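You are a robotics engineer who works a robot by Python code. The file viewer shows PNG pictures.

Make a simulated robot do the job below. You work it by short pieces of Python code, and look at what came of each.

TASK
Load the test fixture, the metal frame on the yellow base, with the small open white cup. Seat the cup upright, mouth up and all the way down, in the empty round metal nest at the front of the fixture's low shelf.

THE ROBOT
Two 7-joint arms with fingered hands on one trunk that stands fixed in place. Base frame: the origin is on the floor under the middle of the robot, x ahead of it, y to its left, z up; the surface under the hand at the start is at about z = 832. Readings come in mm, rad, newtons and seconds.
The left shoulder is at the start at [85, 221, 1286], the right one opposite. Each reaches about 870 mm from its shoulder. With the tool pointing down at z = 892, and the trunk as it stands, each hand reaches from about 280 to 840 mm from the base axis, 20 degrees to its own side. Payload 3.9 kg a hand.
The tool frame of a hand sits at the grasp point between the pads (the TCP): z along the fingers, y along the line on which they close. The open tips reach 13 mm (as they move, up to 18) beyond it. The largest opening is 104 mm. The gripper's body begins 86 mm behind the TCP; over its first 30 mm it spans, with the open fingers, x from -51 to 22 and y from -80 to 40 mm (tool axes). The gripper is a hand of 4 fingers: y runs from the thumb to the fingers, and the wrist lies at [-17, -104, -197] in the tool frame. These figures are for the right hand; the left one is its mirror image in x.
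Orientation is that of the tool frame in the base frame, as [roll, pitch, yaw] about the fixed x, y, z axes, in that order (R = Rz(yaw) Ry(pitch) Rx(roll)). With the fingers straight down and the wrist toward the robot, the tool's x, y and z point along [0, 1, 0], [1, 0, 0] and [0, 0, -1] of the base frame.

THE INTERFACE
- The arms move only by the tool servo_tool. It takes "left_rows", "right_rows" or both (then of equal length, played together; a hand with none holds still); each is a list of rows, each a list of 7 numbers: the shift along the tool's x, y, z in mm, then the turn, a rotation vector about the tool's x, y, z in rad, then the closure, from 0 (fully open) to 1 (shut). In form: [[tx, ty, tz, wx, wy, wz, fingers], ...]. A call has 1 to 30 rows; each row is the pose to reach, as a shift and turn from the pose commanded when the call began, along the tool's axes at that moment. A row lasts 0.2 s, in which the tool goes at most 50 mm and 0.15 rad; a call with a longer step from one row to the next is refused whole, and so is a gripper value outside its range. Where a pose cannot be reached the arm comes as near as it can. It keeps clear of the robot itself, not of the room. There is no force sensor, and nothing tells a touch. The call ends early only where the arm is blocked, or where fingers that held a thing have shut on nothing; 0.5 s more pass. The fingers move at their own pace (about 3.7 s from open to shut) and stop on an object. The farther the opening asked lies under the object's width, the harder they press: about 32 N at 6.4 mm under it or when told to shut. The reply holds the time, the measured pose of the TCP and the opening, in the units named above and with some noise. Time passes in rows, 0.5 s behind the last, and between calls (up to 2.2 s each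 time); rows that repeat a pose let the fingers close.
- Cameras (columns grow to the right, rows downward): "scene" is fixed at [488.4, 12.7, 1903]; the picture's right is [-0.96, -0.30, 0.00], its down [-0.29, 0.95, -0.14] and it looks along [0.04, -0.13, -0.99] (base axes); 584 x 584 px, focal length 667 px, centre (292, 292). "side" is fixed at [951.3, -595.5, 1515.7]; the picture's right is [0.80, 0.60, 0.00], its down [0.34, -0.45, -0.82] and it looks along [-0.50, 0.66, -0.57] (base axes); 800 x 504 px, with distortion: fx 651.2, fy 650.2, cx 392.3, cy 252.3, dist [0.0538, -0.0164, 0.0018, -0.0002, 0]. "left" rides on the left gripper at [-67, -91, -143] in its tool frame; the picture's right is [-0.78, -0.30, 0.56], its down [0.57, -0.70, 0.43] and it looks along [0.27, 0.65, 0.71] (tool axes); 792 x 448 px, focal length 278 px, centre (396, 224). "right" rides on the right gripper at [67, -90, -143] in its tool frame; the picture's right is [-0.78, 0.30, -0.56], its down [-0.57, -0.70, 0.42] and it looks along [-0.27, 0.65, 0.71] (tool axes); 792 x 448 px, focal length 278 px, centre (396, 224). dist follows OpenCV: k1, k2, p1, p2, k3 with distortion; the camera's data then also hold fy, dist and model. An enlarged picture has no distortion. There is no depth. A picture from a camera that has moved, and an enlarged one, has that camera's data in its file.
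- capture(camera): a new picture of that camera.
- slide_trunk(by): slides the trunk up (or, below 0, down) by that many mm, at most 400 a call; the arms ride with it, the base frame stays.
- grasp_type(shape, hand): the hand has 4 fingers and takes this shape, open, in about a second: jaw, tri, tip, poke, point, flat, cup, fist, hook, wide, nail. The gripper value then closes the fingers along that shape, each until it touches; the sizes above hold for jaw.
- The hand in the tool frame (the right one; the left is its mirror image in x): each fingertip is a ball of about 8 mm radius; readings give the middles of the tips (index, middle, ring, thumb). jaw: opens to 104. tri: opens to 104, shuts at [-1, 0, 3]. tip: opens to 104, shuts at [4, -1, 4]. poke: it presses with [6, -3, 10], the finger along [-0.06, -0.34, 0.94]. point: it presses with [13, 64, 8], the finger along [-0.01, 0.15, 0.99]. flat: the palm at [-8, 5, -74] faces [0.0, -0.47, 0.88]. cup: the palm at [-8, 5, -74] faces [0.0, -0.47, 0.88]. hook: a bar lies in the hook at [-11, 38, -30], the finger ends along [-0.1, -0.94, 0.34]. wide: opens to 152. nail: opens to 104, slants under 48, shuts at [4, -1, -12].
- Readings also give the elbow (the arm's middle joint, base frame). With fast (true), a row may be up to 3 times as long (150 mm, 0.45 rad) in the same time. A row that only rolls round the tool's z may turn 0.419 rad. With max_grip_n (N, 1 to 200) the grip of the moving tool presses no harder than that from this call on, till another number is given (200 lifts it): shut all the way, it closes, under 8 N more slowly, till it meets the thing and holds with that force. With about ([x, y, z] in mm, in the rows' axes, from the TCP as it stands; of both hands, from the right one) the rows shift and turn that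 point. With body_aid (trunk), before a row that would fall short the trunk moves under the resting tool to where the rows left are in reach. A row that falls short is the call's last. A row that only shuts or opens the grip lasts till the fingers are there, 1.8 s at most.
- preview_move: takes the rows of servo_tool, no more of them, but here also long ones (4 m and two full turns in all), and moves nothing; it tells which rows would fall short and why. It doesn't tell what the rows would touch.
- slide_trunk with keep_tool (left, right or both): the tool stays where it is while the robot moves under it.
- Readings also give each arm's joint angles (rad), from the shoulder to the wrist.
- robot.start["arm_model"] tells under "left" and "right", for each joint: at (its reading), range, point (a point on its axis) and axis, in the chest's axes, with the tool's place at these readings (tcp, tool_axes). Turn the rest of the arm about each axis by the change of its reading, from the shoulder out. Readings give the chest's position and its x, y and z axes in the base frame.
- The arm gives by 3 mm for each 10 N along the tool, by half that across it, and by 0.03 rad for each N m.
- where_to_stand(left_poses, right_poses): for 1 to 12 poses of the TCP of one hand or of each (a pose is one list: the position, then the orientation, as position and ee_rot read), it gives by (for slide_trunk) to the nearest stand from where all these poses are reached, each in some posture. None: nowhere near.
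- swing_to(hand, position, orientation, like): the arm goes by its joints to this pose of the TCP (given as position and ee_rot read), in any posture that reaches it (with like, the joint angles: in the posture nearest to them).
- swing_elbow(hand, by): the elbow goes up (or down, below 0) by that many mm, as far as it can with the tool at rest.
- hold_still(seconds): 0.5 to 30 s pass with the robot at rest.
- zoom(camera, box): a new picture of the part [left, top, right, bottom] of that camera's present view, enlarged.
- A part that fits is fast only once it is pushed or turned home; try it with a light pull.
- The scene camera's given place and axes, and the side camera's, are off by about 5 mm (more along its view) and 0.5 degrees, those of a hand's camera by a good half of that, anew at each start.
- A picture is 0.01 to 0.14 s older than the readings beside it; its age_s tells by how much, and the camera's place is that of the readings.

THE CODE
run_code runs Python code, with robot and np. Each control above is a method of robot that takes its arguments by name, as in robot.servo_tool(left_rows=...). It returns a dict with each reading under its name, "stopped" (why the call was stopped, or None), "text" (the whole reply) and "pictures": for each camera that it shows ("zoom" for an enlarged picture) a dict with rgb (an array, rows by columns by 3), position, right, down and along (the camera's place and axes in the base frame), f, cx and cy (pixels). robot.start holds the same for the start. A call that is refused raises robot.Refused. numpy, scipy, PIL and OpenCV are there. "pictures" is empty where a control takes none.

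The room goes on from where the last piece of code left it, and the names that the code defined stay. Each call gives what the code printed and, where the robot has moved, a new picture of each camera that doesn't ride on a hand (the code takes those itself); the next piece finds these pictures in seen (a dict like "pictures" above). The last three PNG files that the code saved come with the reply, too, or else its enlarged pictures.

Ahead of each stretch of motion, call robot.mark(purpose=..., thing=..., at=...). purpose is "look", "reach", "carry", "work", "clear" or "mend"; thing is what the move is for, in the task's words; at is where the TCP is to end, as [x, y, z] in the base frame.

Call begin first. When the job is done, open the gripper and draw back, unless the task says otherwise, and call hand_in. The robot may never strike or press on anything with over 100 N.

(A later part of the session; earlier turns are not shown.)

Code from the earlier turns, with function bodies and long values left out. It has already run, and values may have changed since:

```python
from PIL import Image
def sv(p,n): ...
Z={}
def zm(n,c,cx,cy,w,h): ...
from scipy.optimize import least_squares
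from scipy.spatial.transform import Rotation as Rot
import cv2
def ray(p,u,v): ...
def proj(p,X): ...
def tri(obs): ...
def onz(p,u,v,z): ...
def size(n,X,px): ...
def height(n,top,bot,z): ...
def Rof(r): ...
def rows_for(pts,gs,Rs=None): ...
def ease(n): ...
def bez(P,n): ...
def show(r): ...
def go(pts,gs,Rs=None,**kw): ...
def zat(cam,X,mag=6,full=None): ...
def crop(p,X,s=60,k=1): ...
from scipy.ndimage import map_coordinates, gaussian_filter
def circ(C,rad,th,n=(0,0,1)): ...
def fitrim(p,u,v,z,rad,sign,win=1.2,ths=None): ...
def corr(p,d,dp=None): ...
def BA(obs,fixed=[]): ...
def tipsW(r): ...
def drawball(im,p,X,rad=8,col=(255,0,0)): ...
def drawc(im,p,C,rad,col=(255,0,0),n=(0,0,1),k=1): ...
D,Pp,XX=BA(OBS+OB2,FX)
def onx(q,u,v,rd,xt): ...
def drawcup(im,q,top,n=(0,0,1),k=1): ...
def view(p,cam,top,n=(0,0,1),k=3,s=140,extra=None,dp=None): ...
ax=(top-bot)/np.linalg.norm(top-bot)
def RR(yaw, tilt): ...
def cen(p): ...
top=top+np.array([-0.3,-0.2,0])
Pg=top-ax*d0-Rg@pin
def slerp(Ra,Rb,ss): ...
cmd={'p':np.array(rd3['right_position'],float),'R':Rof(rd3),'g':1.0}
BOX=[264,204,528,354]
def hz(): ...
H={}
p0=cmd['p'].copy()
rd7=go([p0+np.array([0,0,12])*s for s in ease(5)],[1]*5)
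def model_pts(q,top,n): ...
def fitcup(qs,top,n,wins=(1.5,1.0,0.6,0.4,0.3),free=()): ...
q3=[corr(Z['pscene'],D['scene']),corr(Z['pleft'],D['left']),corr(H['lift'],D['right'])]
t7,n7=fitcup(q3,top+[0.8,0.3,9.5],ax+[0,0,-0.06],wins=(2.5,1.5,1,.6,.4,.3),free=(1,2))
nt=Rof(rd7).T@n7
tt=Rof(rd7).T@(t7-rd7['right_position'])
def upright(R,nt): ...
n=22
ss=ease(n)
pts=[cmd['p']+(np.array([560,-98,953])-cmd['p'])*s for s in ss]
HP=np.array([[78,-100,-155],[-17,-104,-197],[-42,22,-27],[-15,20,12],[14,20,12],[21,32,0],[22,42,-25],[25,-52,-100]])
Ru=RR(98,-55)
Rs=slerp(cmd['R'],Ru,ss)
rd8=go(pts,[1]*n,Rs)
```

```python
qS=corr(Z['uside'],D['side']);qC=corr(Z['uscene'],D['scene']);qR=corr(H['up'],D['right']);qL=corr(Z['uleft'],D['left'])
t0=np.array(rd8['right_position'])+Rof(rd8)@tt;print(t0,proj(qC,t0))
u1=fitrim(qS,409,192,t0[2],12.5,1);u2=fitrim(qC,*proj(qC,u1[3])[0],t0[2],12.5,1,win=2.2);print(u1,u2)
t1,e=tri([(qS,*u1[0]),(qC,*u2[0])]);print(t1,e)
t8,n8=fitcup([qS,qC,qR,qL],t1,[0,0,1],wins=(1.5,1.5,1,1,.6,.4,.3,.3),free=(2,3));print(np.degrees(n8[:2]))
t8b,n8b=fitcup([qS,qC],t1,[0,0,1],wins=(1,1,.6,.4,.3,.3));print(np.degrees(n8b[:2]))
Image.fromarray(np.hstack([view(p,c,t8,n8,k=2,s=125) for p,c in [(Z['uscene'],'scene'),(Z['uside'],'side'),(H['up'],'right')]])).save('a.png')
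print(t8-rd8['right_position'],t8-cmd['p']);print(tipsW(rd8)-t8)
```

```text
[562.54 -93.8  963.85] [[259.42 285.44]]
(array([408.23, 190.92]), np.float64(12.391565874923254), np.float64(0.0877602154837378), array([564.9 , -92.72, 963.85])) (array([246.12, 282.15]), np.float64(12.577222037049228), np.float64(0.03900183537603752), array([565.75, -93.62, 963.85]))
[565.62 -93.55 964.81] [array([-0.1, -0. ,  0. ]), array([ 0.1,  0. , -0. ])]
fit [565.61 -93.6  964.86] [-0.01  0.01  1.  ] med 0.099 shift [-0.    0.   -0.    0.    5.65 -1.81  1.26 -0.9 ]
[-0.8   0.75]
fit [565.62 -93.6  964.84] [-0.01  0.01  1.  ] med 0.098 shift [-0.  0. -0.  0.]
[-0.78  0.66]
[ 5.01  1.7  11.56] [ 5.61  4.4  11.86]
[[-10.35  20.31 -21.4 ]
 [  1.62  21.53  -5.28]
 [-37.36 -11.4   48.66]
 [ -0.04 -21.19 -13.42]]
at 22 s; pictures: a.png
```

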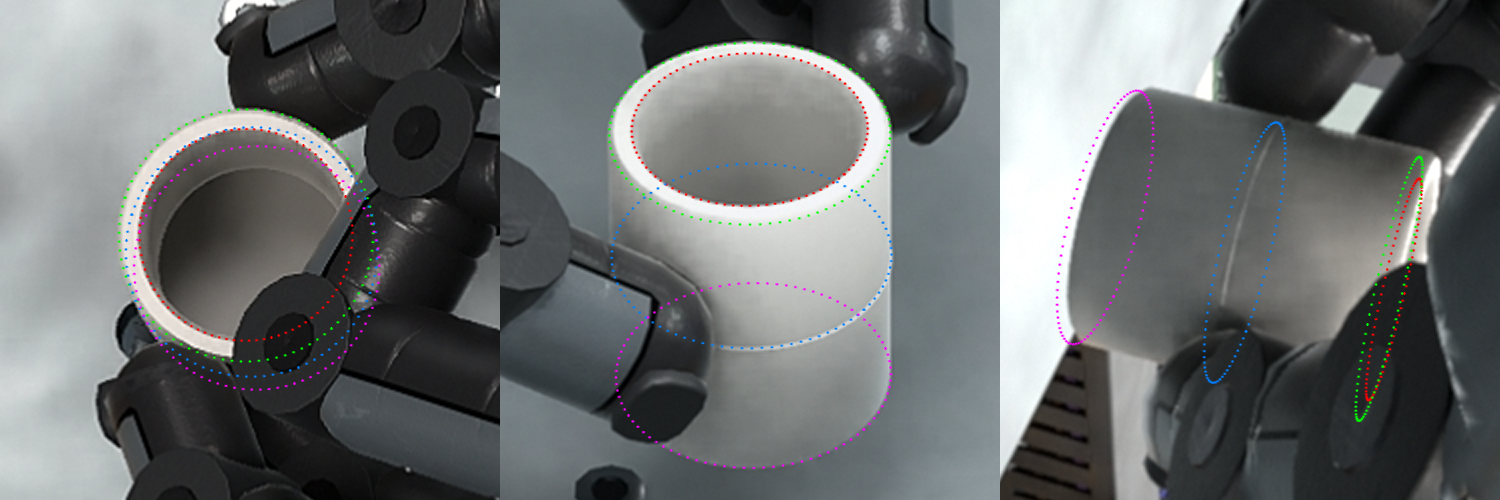

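```python
tb,nb=fitcup([corr(Z['si_cup'],D['side']),corr(Z['sc_cup'],D['scene'])],XX['cup'],[0,0,1],wins=(1,1,.6,.4,.3,.3));print('bias',np.degrees(nb[:2]))
corner=tri([(corr(Z['sc_fix'],D['scene']),283,305),(corr(Z['r_fix'],D['right']),309,279),(corr(Z['l_fix'],D['left']),471,51)]);print(corner)
N=XX['nest'];offc=t8-cmd['p']
tgt=N+[0,0,43]-offc;print(tgt)
assert corner[0][0]>768
n=16
pts=bez([cmd['p'],cmd['p']+[10,-20,70],[620,-226,1052],[700,-226,1045],tgt],n)
pv=robot.preview_move(right_rows=rows_for(pts,[1]*n))['text'];print(pv)
assert pv.startswith('every row')
robot.mark(purpose='carry',thing='small open white cup',at=[float(round(v,1)) for v in tgt-[0,0,14]])
rd9=go(pts,[1]*n)
H['hov']=hz();sv(H['hov'],'t_right.png')
for cam,mag in [('left',6),('side',6),('scene',6)]:
    p=zat(cam,N+[0,0,18],mag=mag);Z['v'+cam]=p
    if cam!='left': sv(p,'t_'+cam+'.png')
```

```text
fit [515.29 -19.1  940.07] [ 0.   -0.01  1.  ] med 0.095 shift [-0.  0. -0.  0.]
bias [ 0.28 -0.29]
(array([ 767.79, -177.89, 1064.44]), [array([-0.1, -0.4,  0. ]), array([0.4, 0.1, 0.4]), array([-0.3,  0.2, -0.5])])
[ 743.91 -224.09 1030.01]
Traceback (most recent call last):
  File "code27", line 6, in <module>
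    assert corner[0][0]>768
           ^^^^^^^^^^^^^^^^
AssertionError
at 22 s; pictures: none, as the robot has not moved
```

```python
nt=cmd['R'].T@(n8b-0.5*(nb-[0,0,1]));nt/=np.linalg.norm(nt)
Rv=upright(cmd['R'],nt);ot=cmd['R'].T@(t8-cmd['p'])
tgt=N+[0,0,43]-Rv@ot;print(tgt)
n=16
pts=bez([cmd['p'],cmd['p']+[10,-20,70],[620,-226,1052],[700,-226,1045],tgt],n);Rs=slerp(cmd['R'],Rv,ease(n))
pv=robot.preview_move(right_rows=rows_for(pts,[1]*n,Rs))['text'];print(pv)
assert pv.startswith('every row')
robot.mark(purpose='carry',thing='small open white cup',at=[float(round(v,1)) for v in tgt-[0,0,14]])
rd9=go(pts,[1]*n,Rs)
H['hov']=hz();sv(H['hov'],'t_right.png')
for cam,mag in [('left',6),('side',6),('scene',6)]:
    p=zat(cam,N+[0,0,18],mag=mag);Z['v'+cam]=p
    if cam!='left': sv(p,'t_'+cam+'.png')
```

```text
[ 743.72 -223.92 1030.04]
every row is in reach
right fingertips at the last pose, as now bent (base frame): [[740.0, -200.0, 1020.0], [751.0, -199.0, 1036.0], [713.0, -233.0, 1090.0], [750.0, -241.0, 1027.0]]
stopped None
time 25.2
right_position [745.2, -222.8, 1028.3]
right_ee_rot [3.118, 0.951, -3.019]
right_finger_gap 26.0
right_fingertips [[8.9, 20.2, 3.7], [-10.4, 21.2, 3.4], [-30.5, -5.8, -60.6], [0.4, -20.8, 2.6]]
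right_joint angles [1.531, 1.089, -2.147, 1.363, 0.784, 0.522, -0.236]
right_elbow [312.8, -403.8, 1328.0]
chest position [1.2, -0.3, 1277.7]
left_position [565.3, 175.0, 1227.2]
at 25 s; pictures: scene, side, t_right.png, t_side.png, t_scene.png
```

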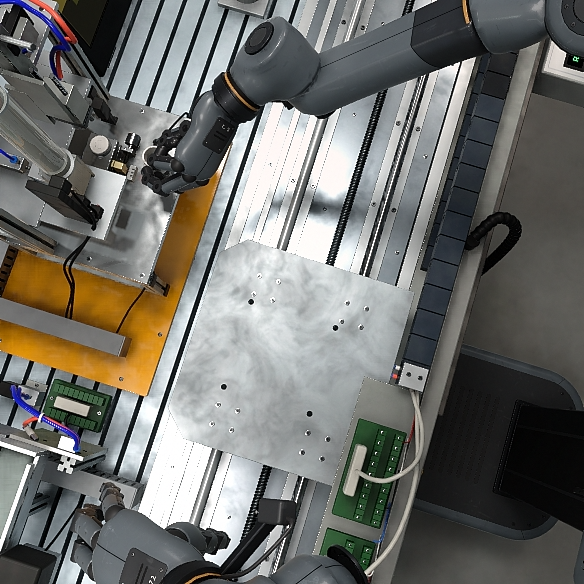

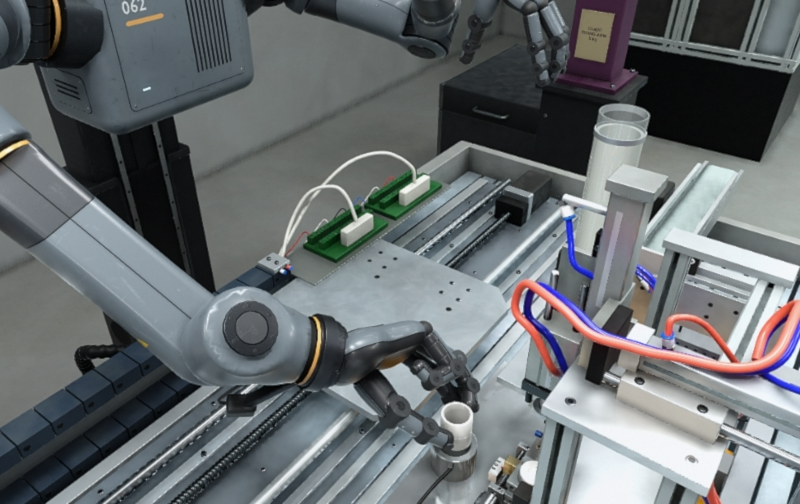

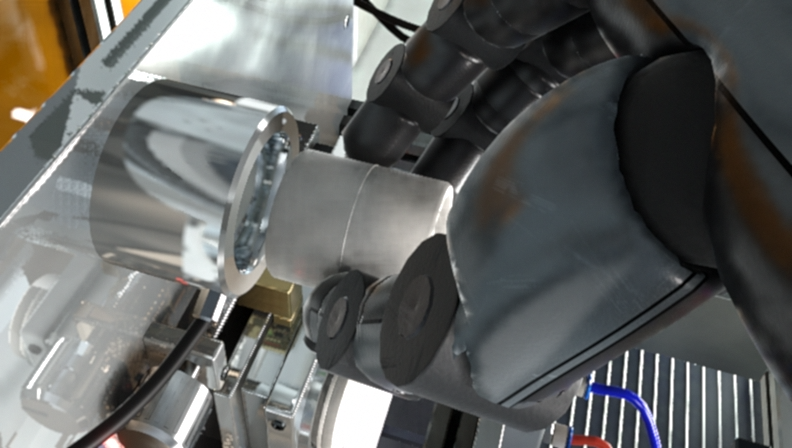

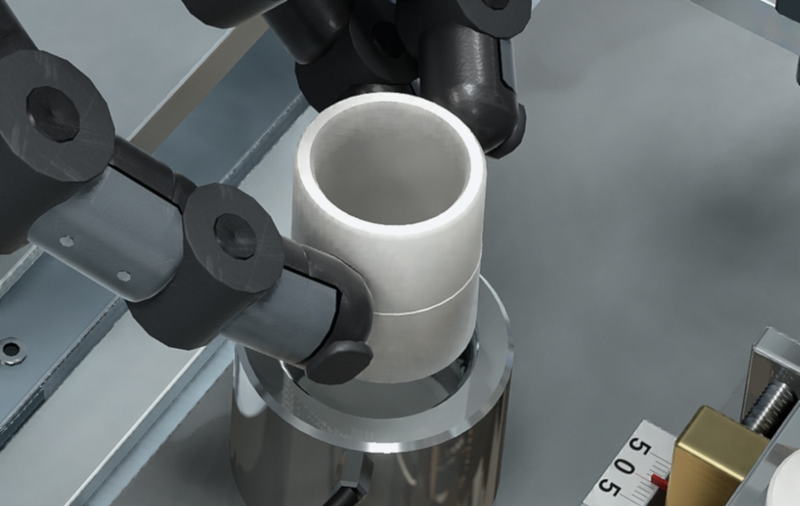

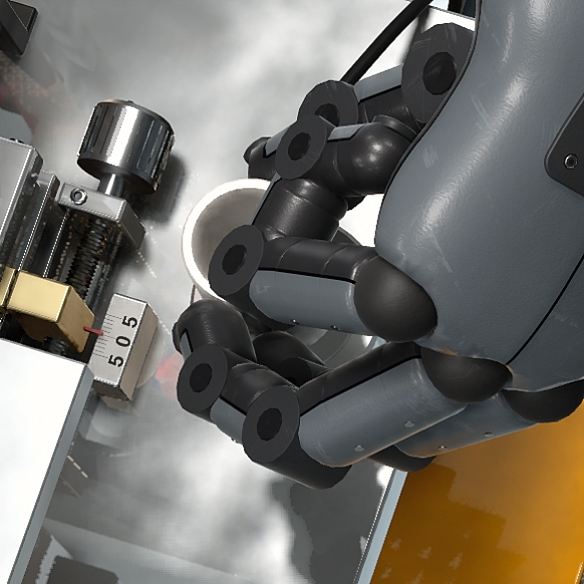

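```python
def nestov(im,q,k): drawc(im,q,N,17,(255,255,0),k=k);drawc(im,q,N,21.6,(255,255,0),k=k)
qS=corr(Z['vside'],D['side']);qC=corr(Z['vscene'],D['scene']);qR=corr(H['hov'],D['right'])
u1=fitrim(qS,391,163,1040,12.5,1);print(u1)
t1,e=tri([(qS,*u1[0]),(qC,249,245)]);print(t1,e)
t9,n9=fitcup([qS,qC],t1,[0,0,1],wins=(1.2,1,.6,.4,.3,.3));print(np.degrees(n9[:2]),'bottom-nest',t9-35*n9-N)
Image.fromarray(np.hstack([view(p,c,t9,n9,k=2,s=190,extra=nestov) for p,c in [(Z['vscene'],'scene'),(Z['vside'],'side')]])).save('a.png')
Image.fromarray(view(H['hov'],'right',t9,n9,k=2,s=190,extra=nestov)).save('b.png')
```

```text
(array([389.84, 161.72]), np.float64(12.54209770776403), np.float64(0.071871742967196), array([ 749.72, -219.84, 1040.  ]))
[ 749.68 -219.67 1039.82] [array([-0., -0., -0.]), array([0., 0., 0.])]
fit [ 749.92 -220.2  1040.5 ] [-0.02 -0.01  1.  ] med 0.075 shift [-0.  0. -0.  0.]
[-0.93 -0.83] bottom-nest [0.97 0.   6.64]
at 25 s; pictures: a.png, b.png
```

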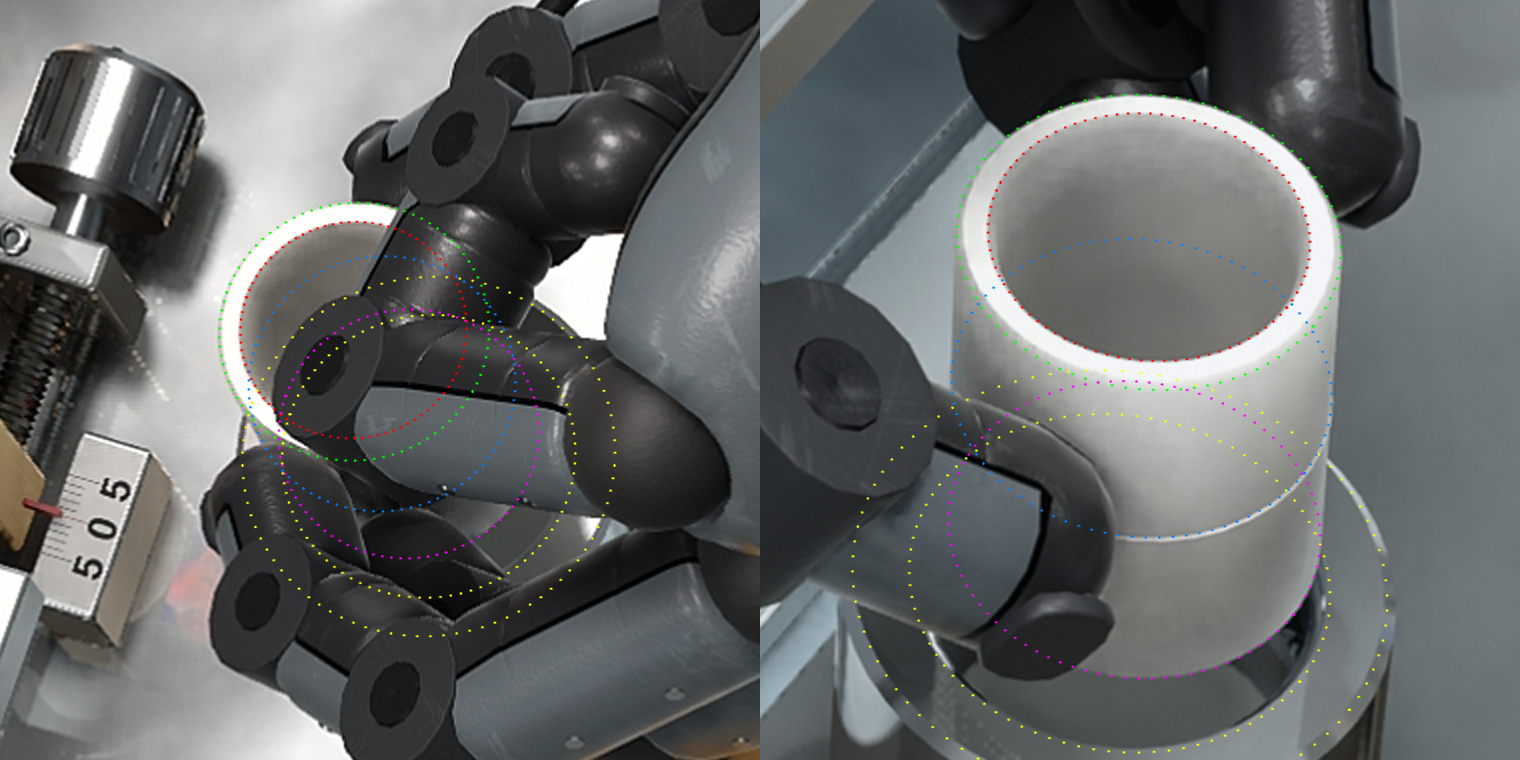

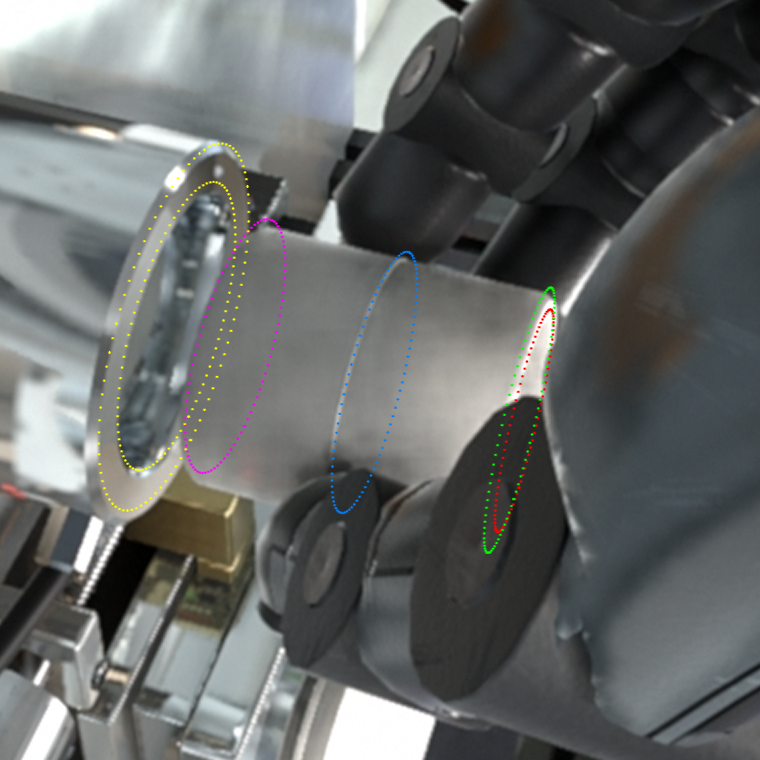

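```python
def look(tag,t,nn=(0,0,1),wins=(2,1.5,1.2,1,.6,.4,.3,.3)):
    H[tag]=hz()
    for cam in ['side','scene']: Z[tag+cam]=zat(cam,N+[0,0,12],mag=6)
    qs=[corr(Z[tag+'side'],D['side']),corr(Z[tag+'scene'],D['scene'])]
    t,nn=fitcup(qs,t,nn,wins=wins);print('tilt',np.degrees(nn[:2]),'bottom-nest',t-35*nn-N)
    Image.fromarray(np.hstack([view(Z[tag+c],c,t,nn,k=2,s=190,extra=nestov) for c in ['scene','side']])).save('a.png')
    sv(H[tag],'b.png');return t,nn
b9=t9-35*n9
dR=upright(np.eye(3),(n9+[0,0,1])/np.linalg.norm(n9+[0,0,1]))
Rw=dR@cmd['R'];pw=b9+dR@(cmd['p']-b9)+[-0.9,0,-5.2]
s=ease(3);p0=cmd['p'].copy()
rd10=go([p0+(pw-p0)*x for x in s],[1]*3,slerp(cmd['R'],Rw,s))
t10,n10=look('w',N+[0,0,36.4])
```

```text
stopped None
time 26.2
right_position [744.1, -221.7, 1024.4]
right_ee_rot [3.122, 0.93, -3.016]
right_finger_gap 26.0
right_fingertips [[8.9, 20.2, 3.7], [-10.4, 21.2, 3.4], [-30.5, -5.8, -60.6], [0.4, -20.8, 2.6]]
right_joint angles [1.536, 1.08, -2.164, 1.356, 0.775, 0.525, -0.213]
right_elbow [313.3, -400.2, 1327.3]
chest position [1.3, -0.1, 1277.7]
left_position [565.3, 175.1, 1227.1]
fit [ 749.21 -220.63 1036.26] [-0.   -0.01  1.  ] med 0.065 shift [-0.  0. -0.  0.]
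tilt [-0.12 -0.57] bottom-nest [-0.24 -0.59  2.39]
at 26 s; pictures: scene, side, a.png, b.png
```

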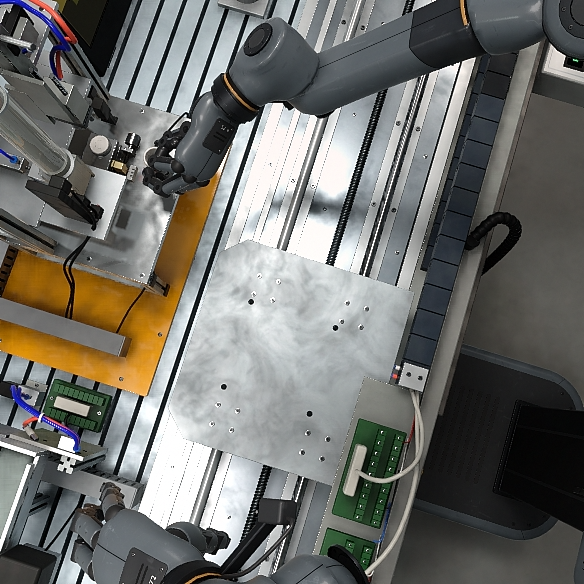

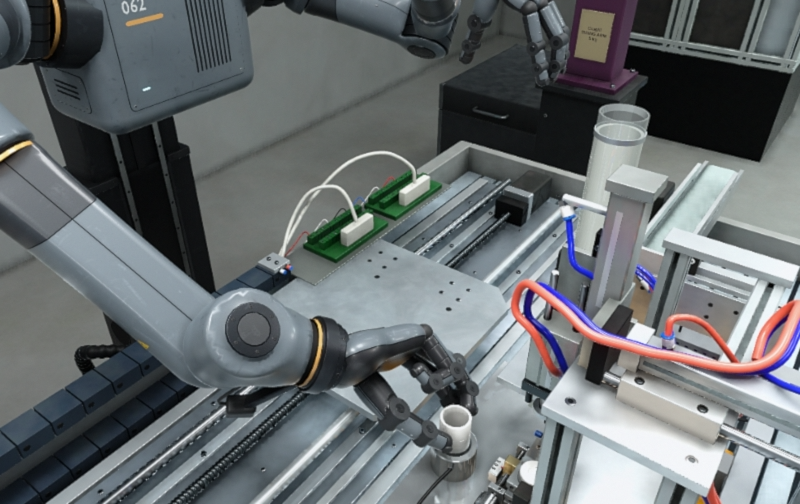

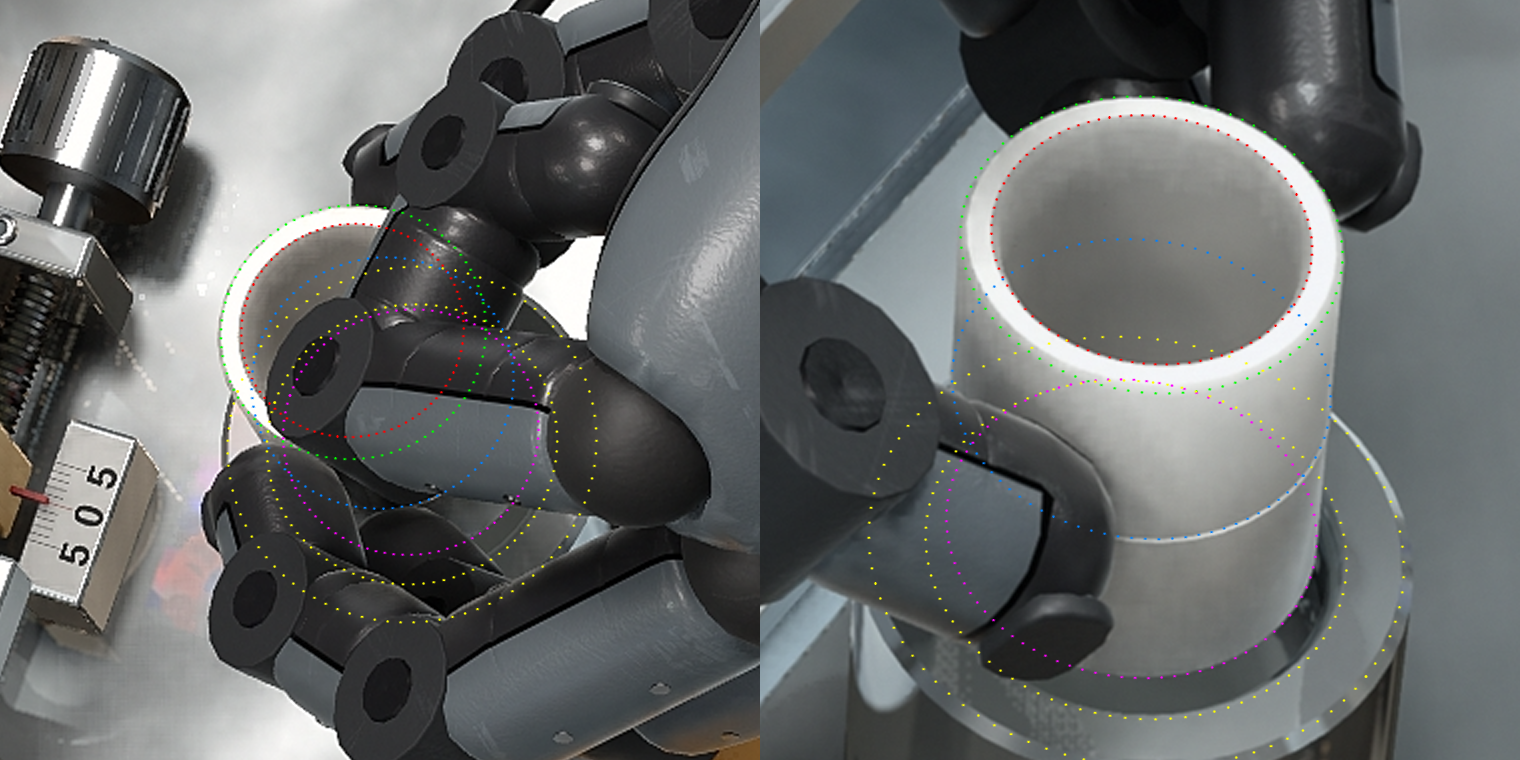

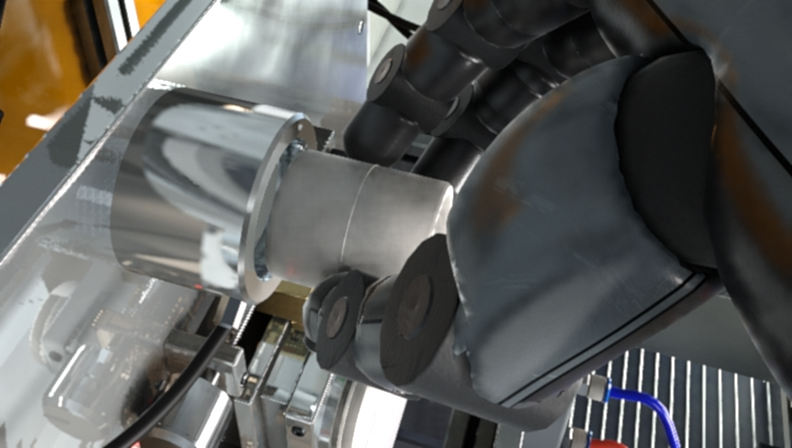

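```python
p0=cmd['p'].copy();d=np.array([0.2,0.5,-8.6])
rd11=go([p0+d*x for x in ease(5)],[1]*5)
t11,n11=look('x',N+[0,0,29])
```

```text
stopped None
time 27.2
right_position [744.5, -219.8, 1016.0]
right_ee_rot [3.121, 0.933, -3.017]
right_finger_gap 26.0
right_fingertips [[8.9, 20.2, 3.7], [-10.4, 21.2, 3.4], [-30.5, -5.8, -60.6], [0.4, -20.8, 2.6]]
right_joint angles [1.515, 1.07, -2.152, 1.344, 0.78, 0.525, -0.227]
right_elbow [316.7, -401.4, 1323.6]
chest position [1.1, -0.3, 1277.7]
left_position [565.2, 175.0, 1227.2]
fit [ 749.2  -219.88 1029.4 ] [ 0.   -0.01  1.  ] med 0.084 shift [ 0. -0.  0. -0.]
tilt [ 0.03 -0.52] bottom-nest [-0.34  0.13 -4.46]
at 27 s; pictures: scene, side, a.png, b.png
```

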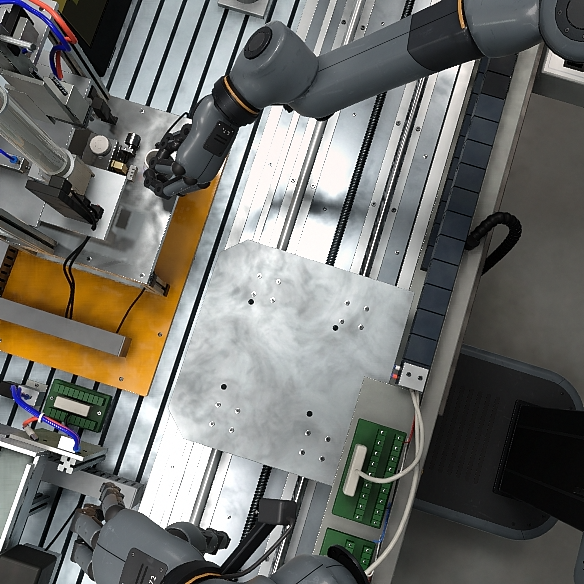

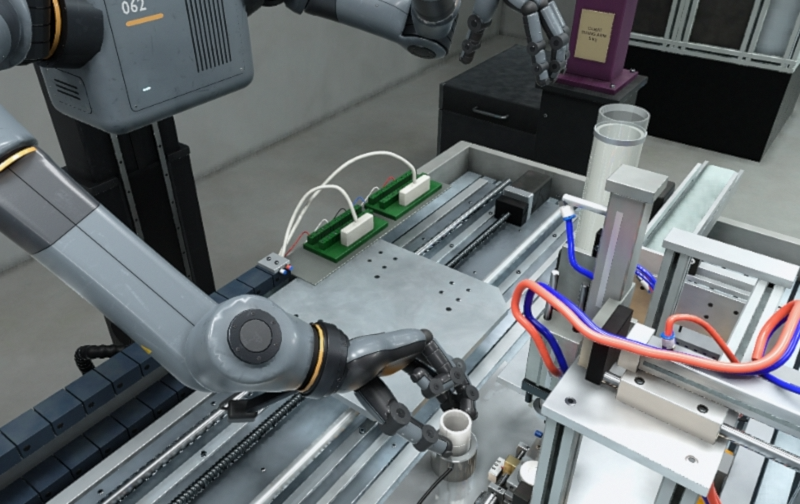

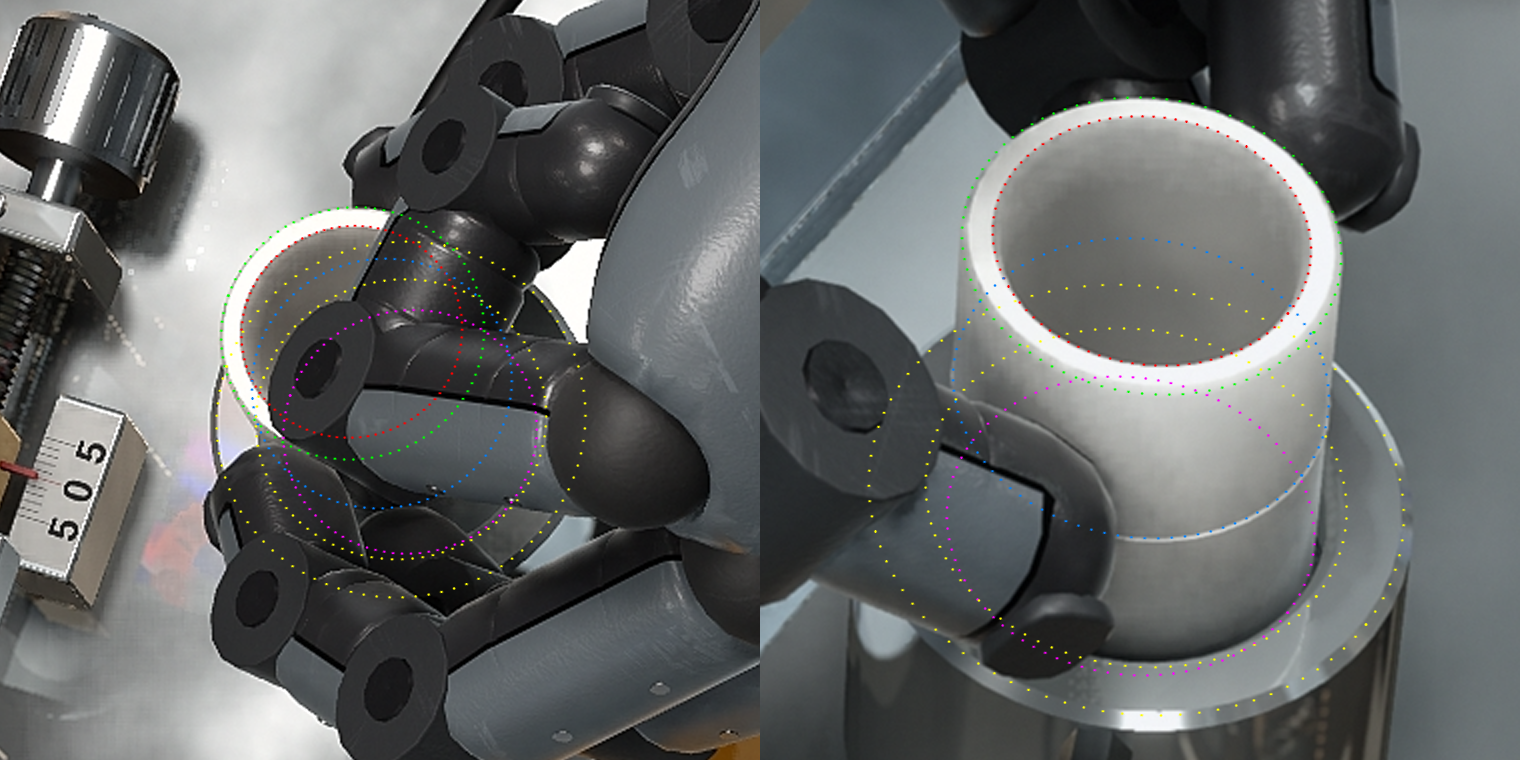

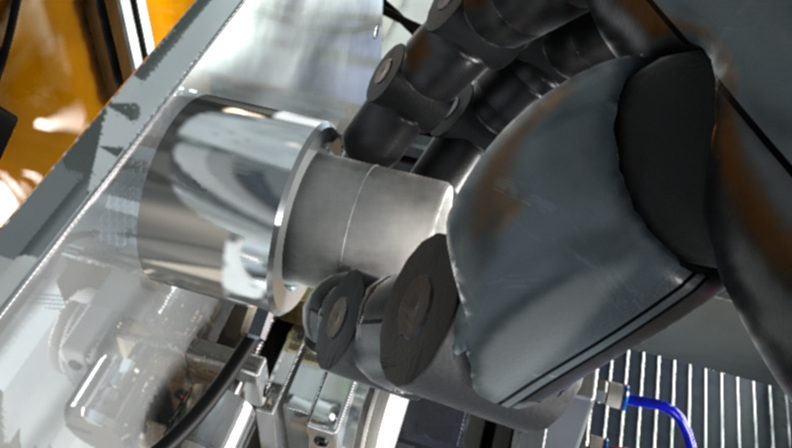

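```python
p0=cmd['p'].copy();d=np.array([0.1,0,-2.0])
rd12=go([p0+d*x for x in [0.5,0.9,1.0]],[1]*3)
t12,n12=look('y',N+[0,0,27.5])
```

```text
stopped None
time 28.2
right_position [744.2, -219.3, 1015.9]
right_ee_rot [3.116, 0.938, -3.021]
right_finger_gap 25.8
right_fingertips [[8.9, 20.2, 3.7], [-11.1, 21.0, 4.0], [-29.8, -5.1, -63.5], [0.4, -19.2, 3.1]]
right_joint angles [1.508, 1.066, -2.145, 1.339, 0.782, 0.527, -0.23]
right_elbow [314.7, -399.4, 1321.3]
chest position [-0.2, 0.3, 1279.2]
left_position [565.1, 176.2, 1226.8]
fit [ 748.86 -219.23 1028.74] [-0.01 -0.    1.  ] med 0.084 shift [-0.  0.  0.  0.]
tilt [-0.79 -0.2 ] bottom-nest [-0.18  0.58 -5.13]
at 28 s; pictures: scene, side, a.png, b.png
```

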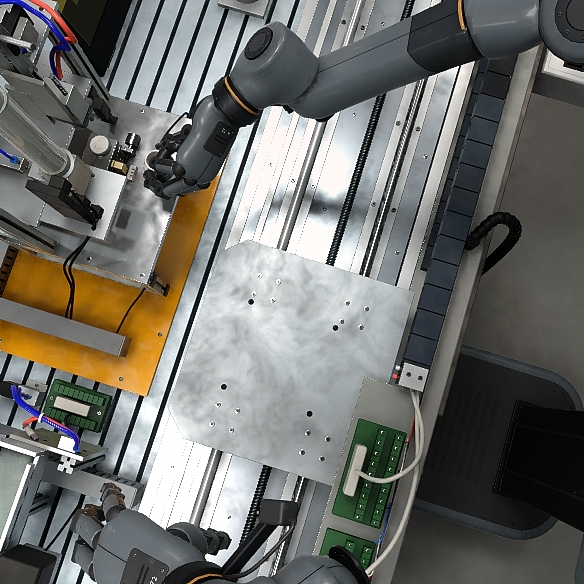

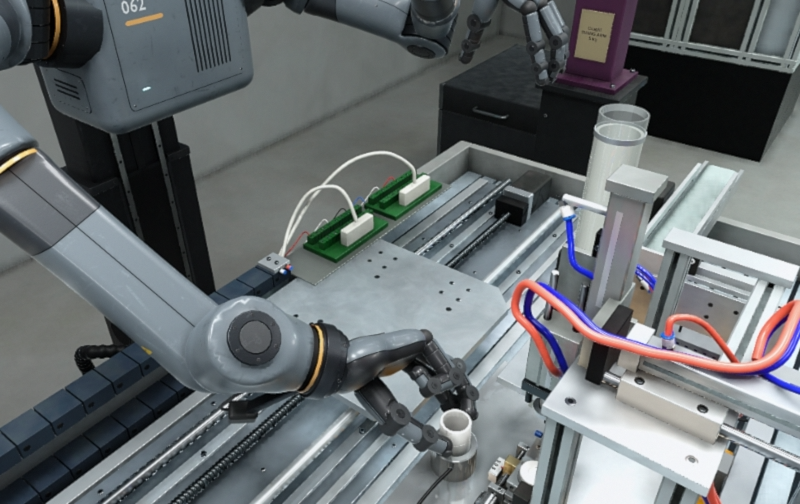

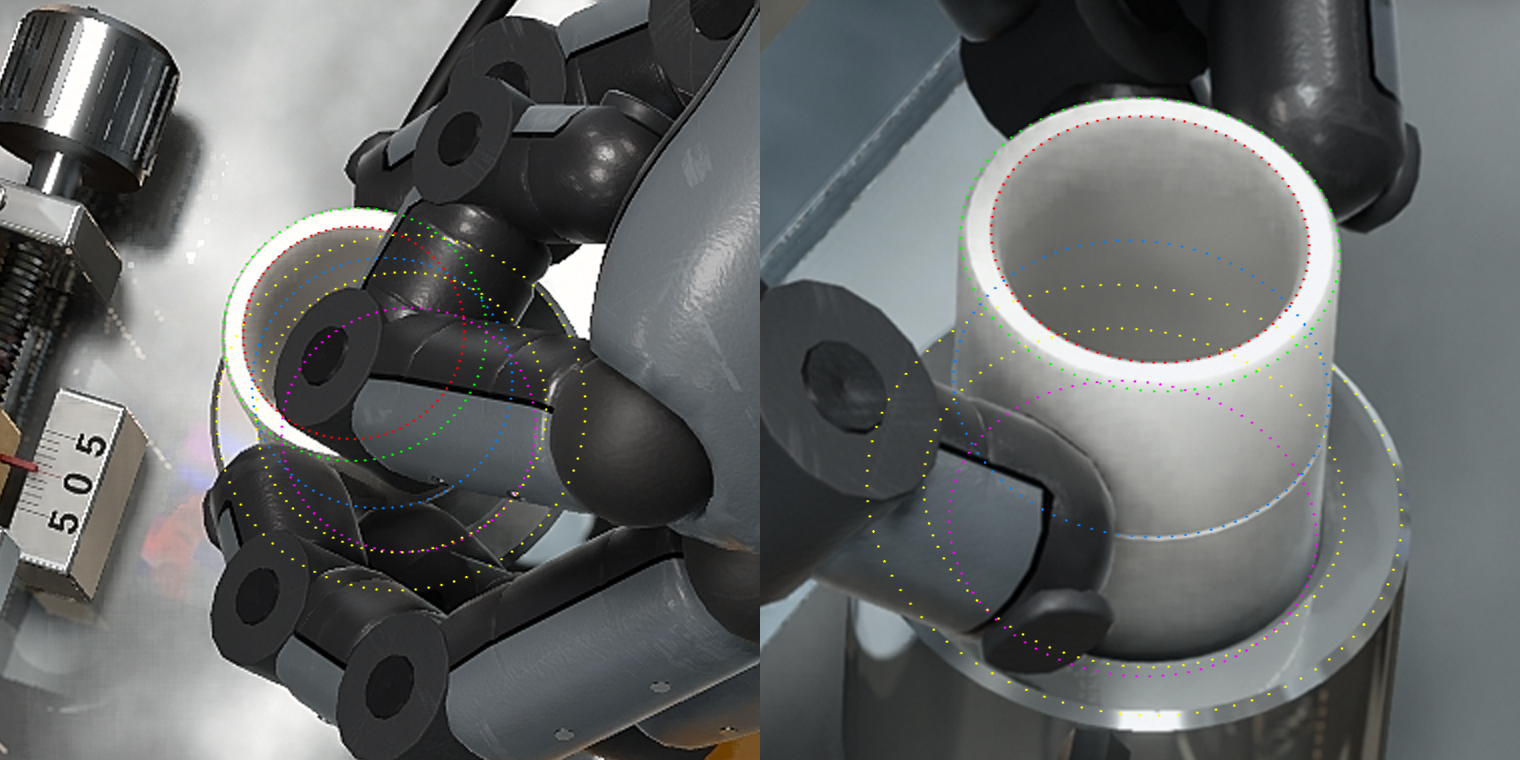

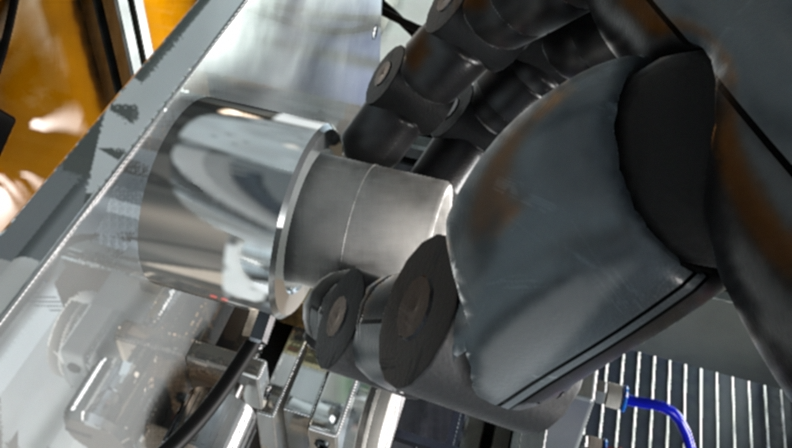

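```python
robot.mark(purpose='clear',thing='small open white cup',at=[744,-220,1016])
p0=cmd['p'].copy()
rd13=go([p0],[0.53])
t13,n13=look('z',N+[0,0,27.3])
```

```text
stopped None
time 29.7
right_position [745.3, -221.1, 1013.2]
right_ee_rot [3.124, 0.932, -3.013]
right_finger_gap 49.0
right_fingertips [[10.3, 33.3, 4.2], [-10.8, 32.5, 4.3], [-30.2, -7.4, -54.4], [-0.2, -32.6, 3.5]]
right_joint angles [1.506, 1.063, -2.149, 1.333, 0.782, 0.527, -0.23]
right_elbow [316.3, -397.8, 1321.1]
chest position [-0.4, -0.0, 1277.6]
left_position [565.6, 176.3, 1226.9]
fit [ 749.83 -220.39 1026.27] [0. 0. 1.] med 0.078 shift [-0.  0. -0.  0.]
tilt [0.1 0. ] bottom-nest [ 0.25 -0.7  -7.6 ]
at 30 s; pictures: scene, side, a.png, b.png
```

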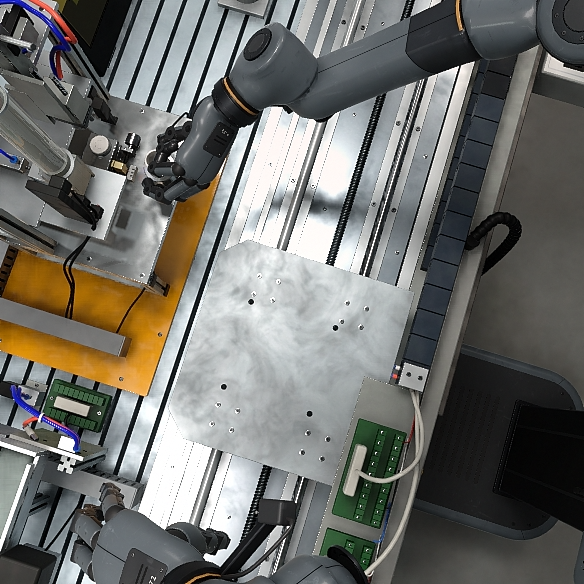

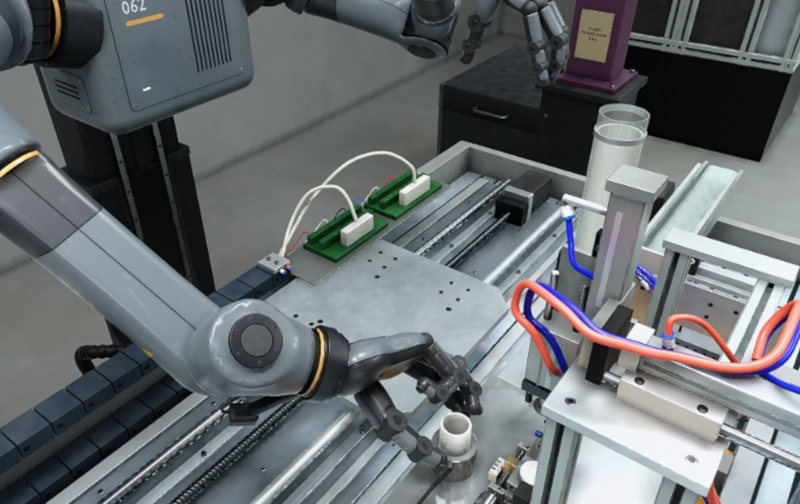

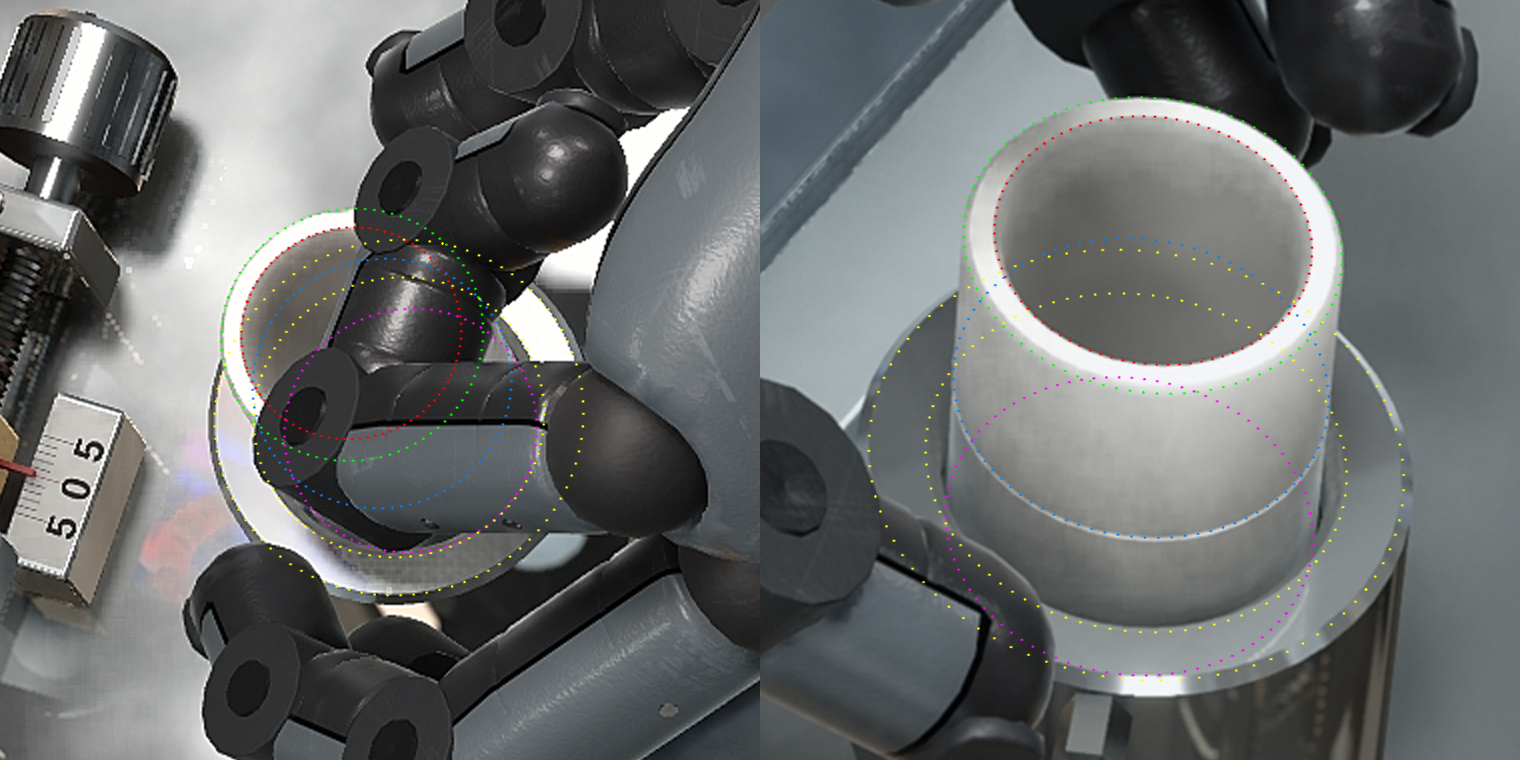

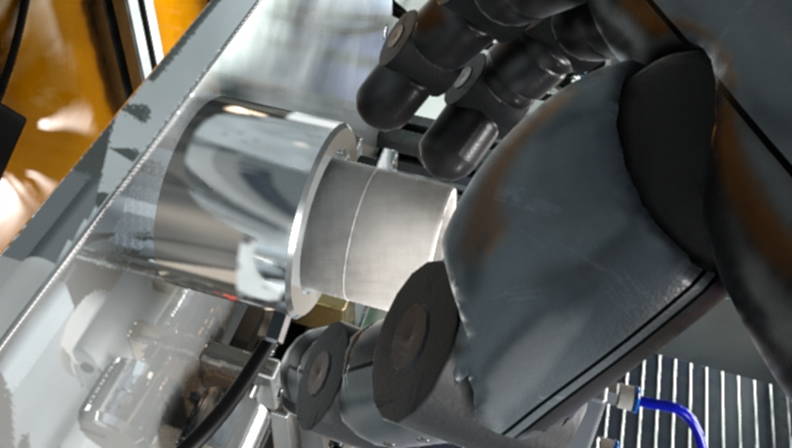

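```python
p0=cmd['p'].copy();back=-cmd['R'][:,2];end=p0+back*150+[0,0,15];n=12
pts=bez([p0,p0+back*60+[0,0,8],end],n);gs=[0.53,0.53,0.5,0.45,0.39,0.33,0.27,0.21,0.15,0.1,0.05,0.0]
pv=robot.preview_move(right_rows=rows_for(pts,gs))['text'];print(pv);assert pv.startswith('every row')
robot.mark(purpose='clear',thing='small open white cup',at=[float(round(v,1)) for v in end])
rd14=go(pts,gs)
t14,n14=look('f',t13)
p=Z['si_nest'];im=cv2.resize(p['rgb'],None,fx=3,fy=3,interpolation=cv2.INTER_CUBIC);q=corr(p,D['side'])
drawc(im,q,N,17,k=3);drawc(im,q,np.r_[N[:2],t14[2]-35],16,(0,255,0),k=3)
Image.fromarray(im[300:1000,750:1650]).save('c.png')
```

```text
every row is in reach
right fingertips at the last pose, as now bent (base frame): [[618.0, -207.0, 1108.0], [630.0, -206.0, 1124.0], [601.0, -250.0, 1174.0], [632.0, -271.0, 1115.0]]
stopped None
time 32.6
right_position [625.0, -239.3, 1118.0]
right_ee_rot [3.121, 0.932, -3.016]
right_finger_gap 95.6
right_fingertips [[11.8, 56.8, 2.1], [-10.8, 60.1, 4.6], [-30.2, -7.4, -54.4], [0.1, -59.4, 0.9]]
right_joint angles [1.792, 1.599, -2.238, 1.923, 0.389, 0.375, 0.007]
right_elbow [191.4, -475.4, 1385.8]
chest position [0.2, -1.2, 1278.9]
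left_position [564.7, 176.0, 1226.9]
fit [ 749.85 -220.32 1026.19] [ 0. -0.  1.] med 0.074 shift [-0.  0. -0.  0.]
tilt [ 0.28 -0.23] bottom-nest [ 0.16 -0.49 -7.68]
at 33 s; pictures: scene, side, a.png, b.png, c.png
```

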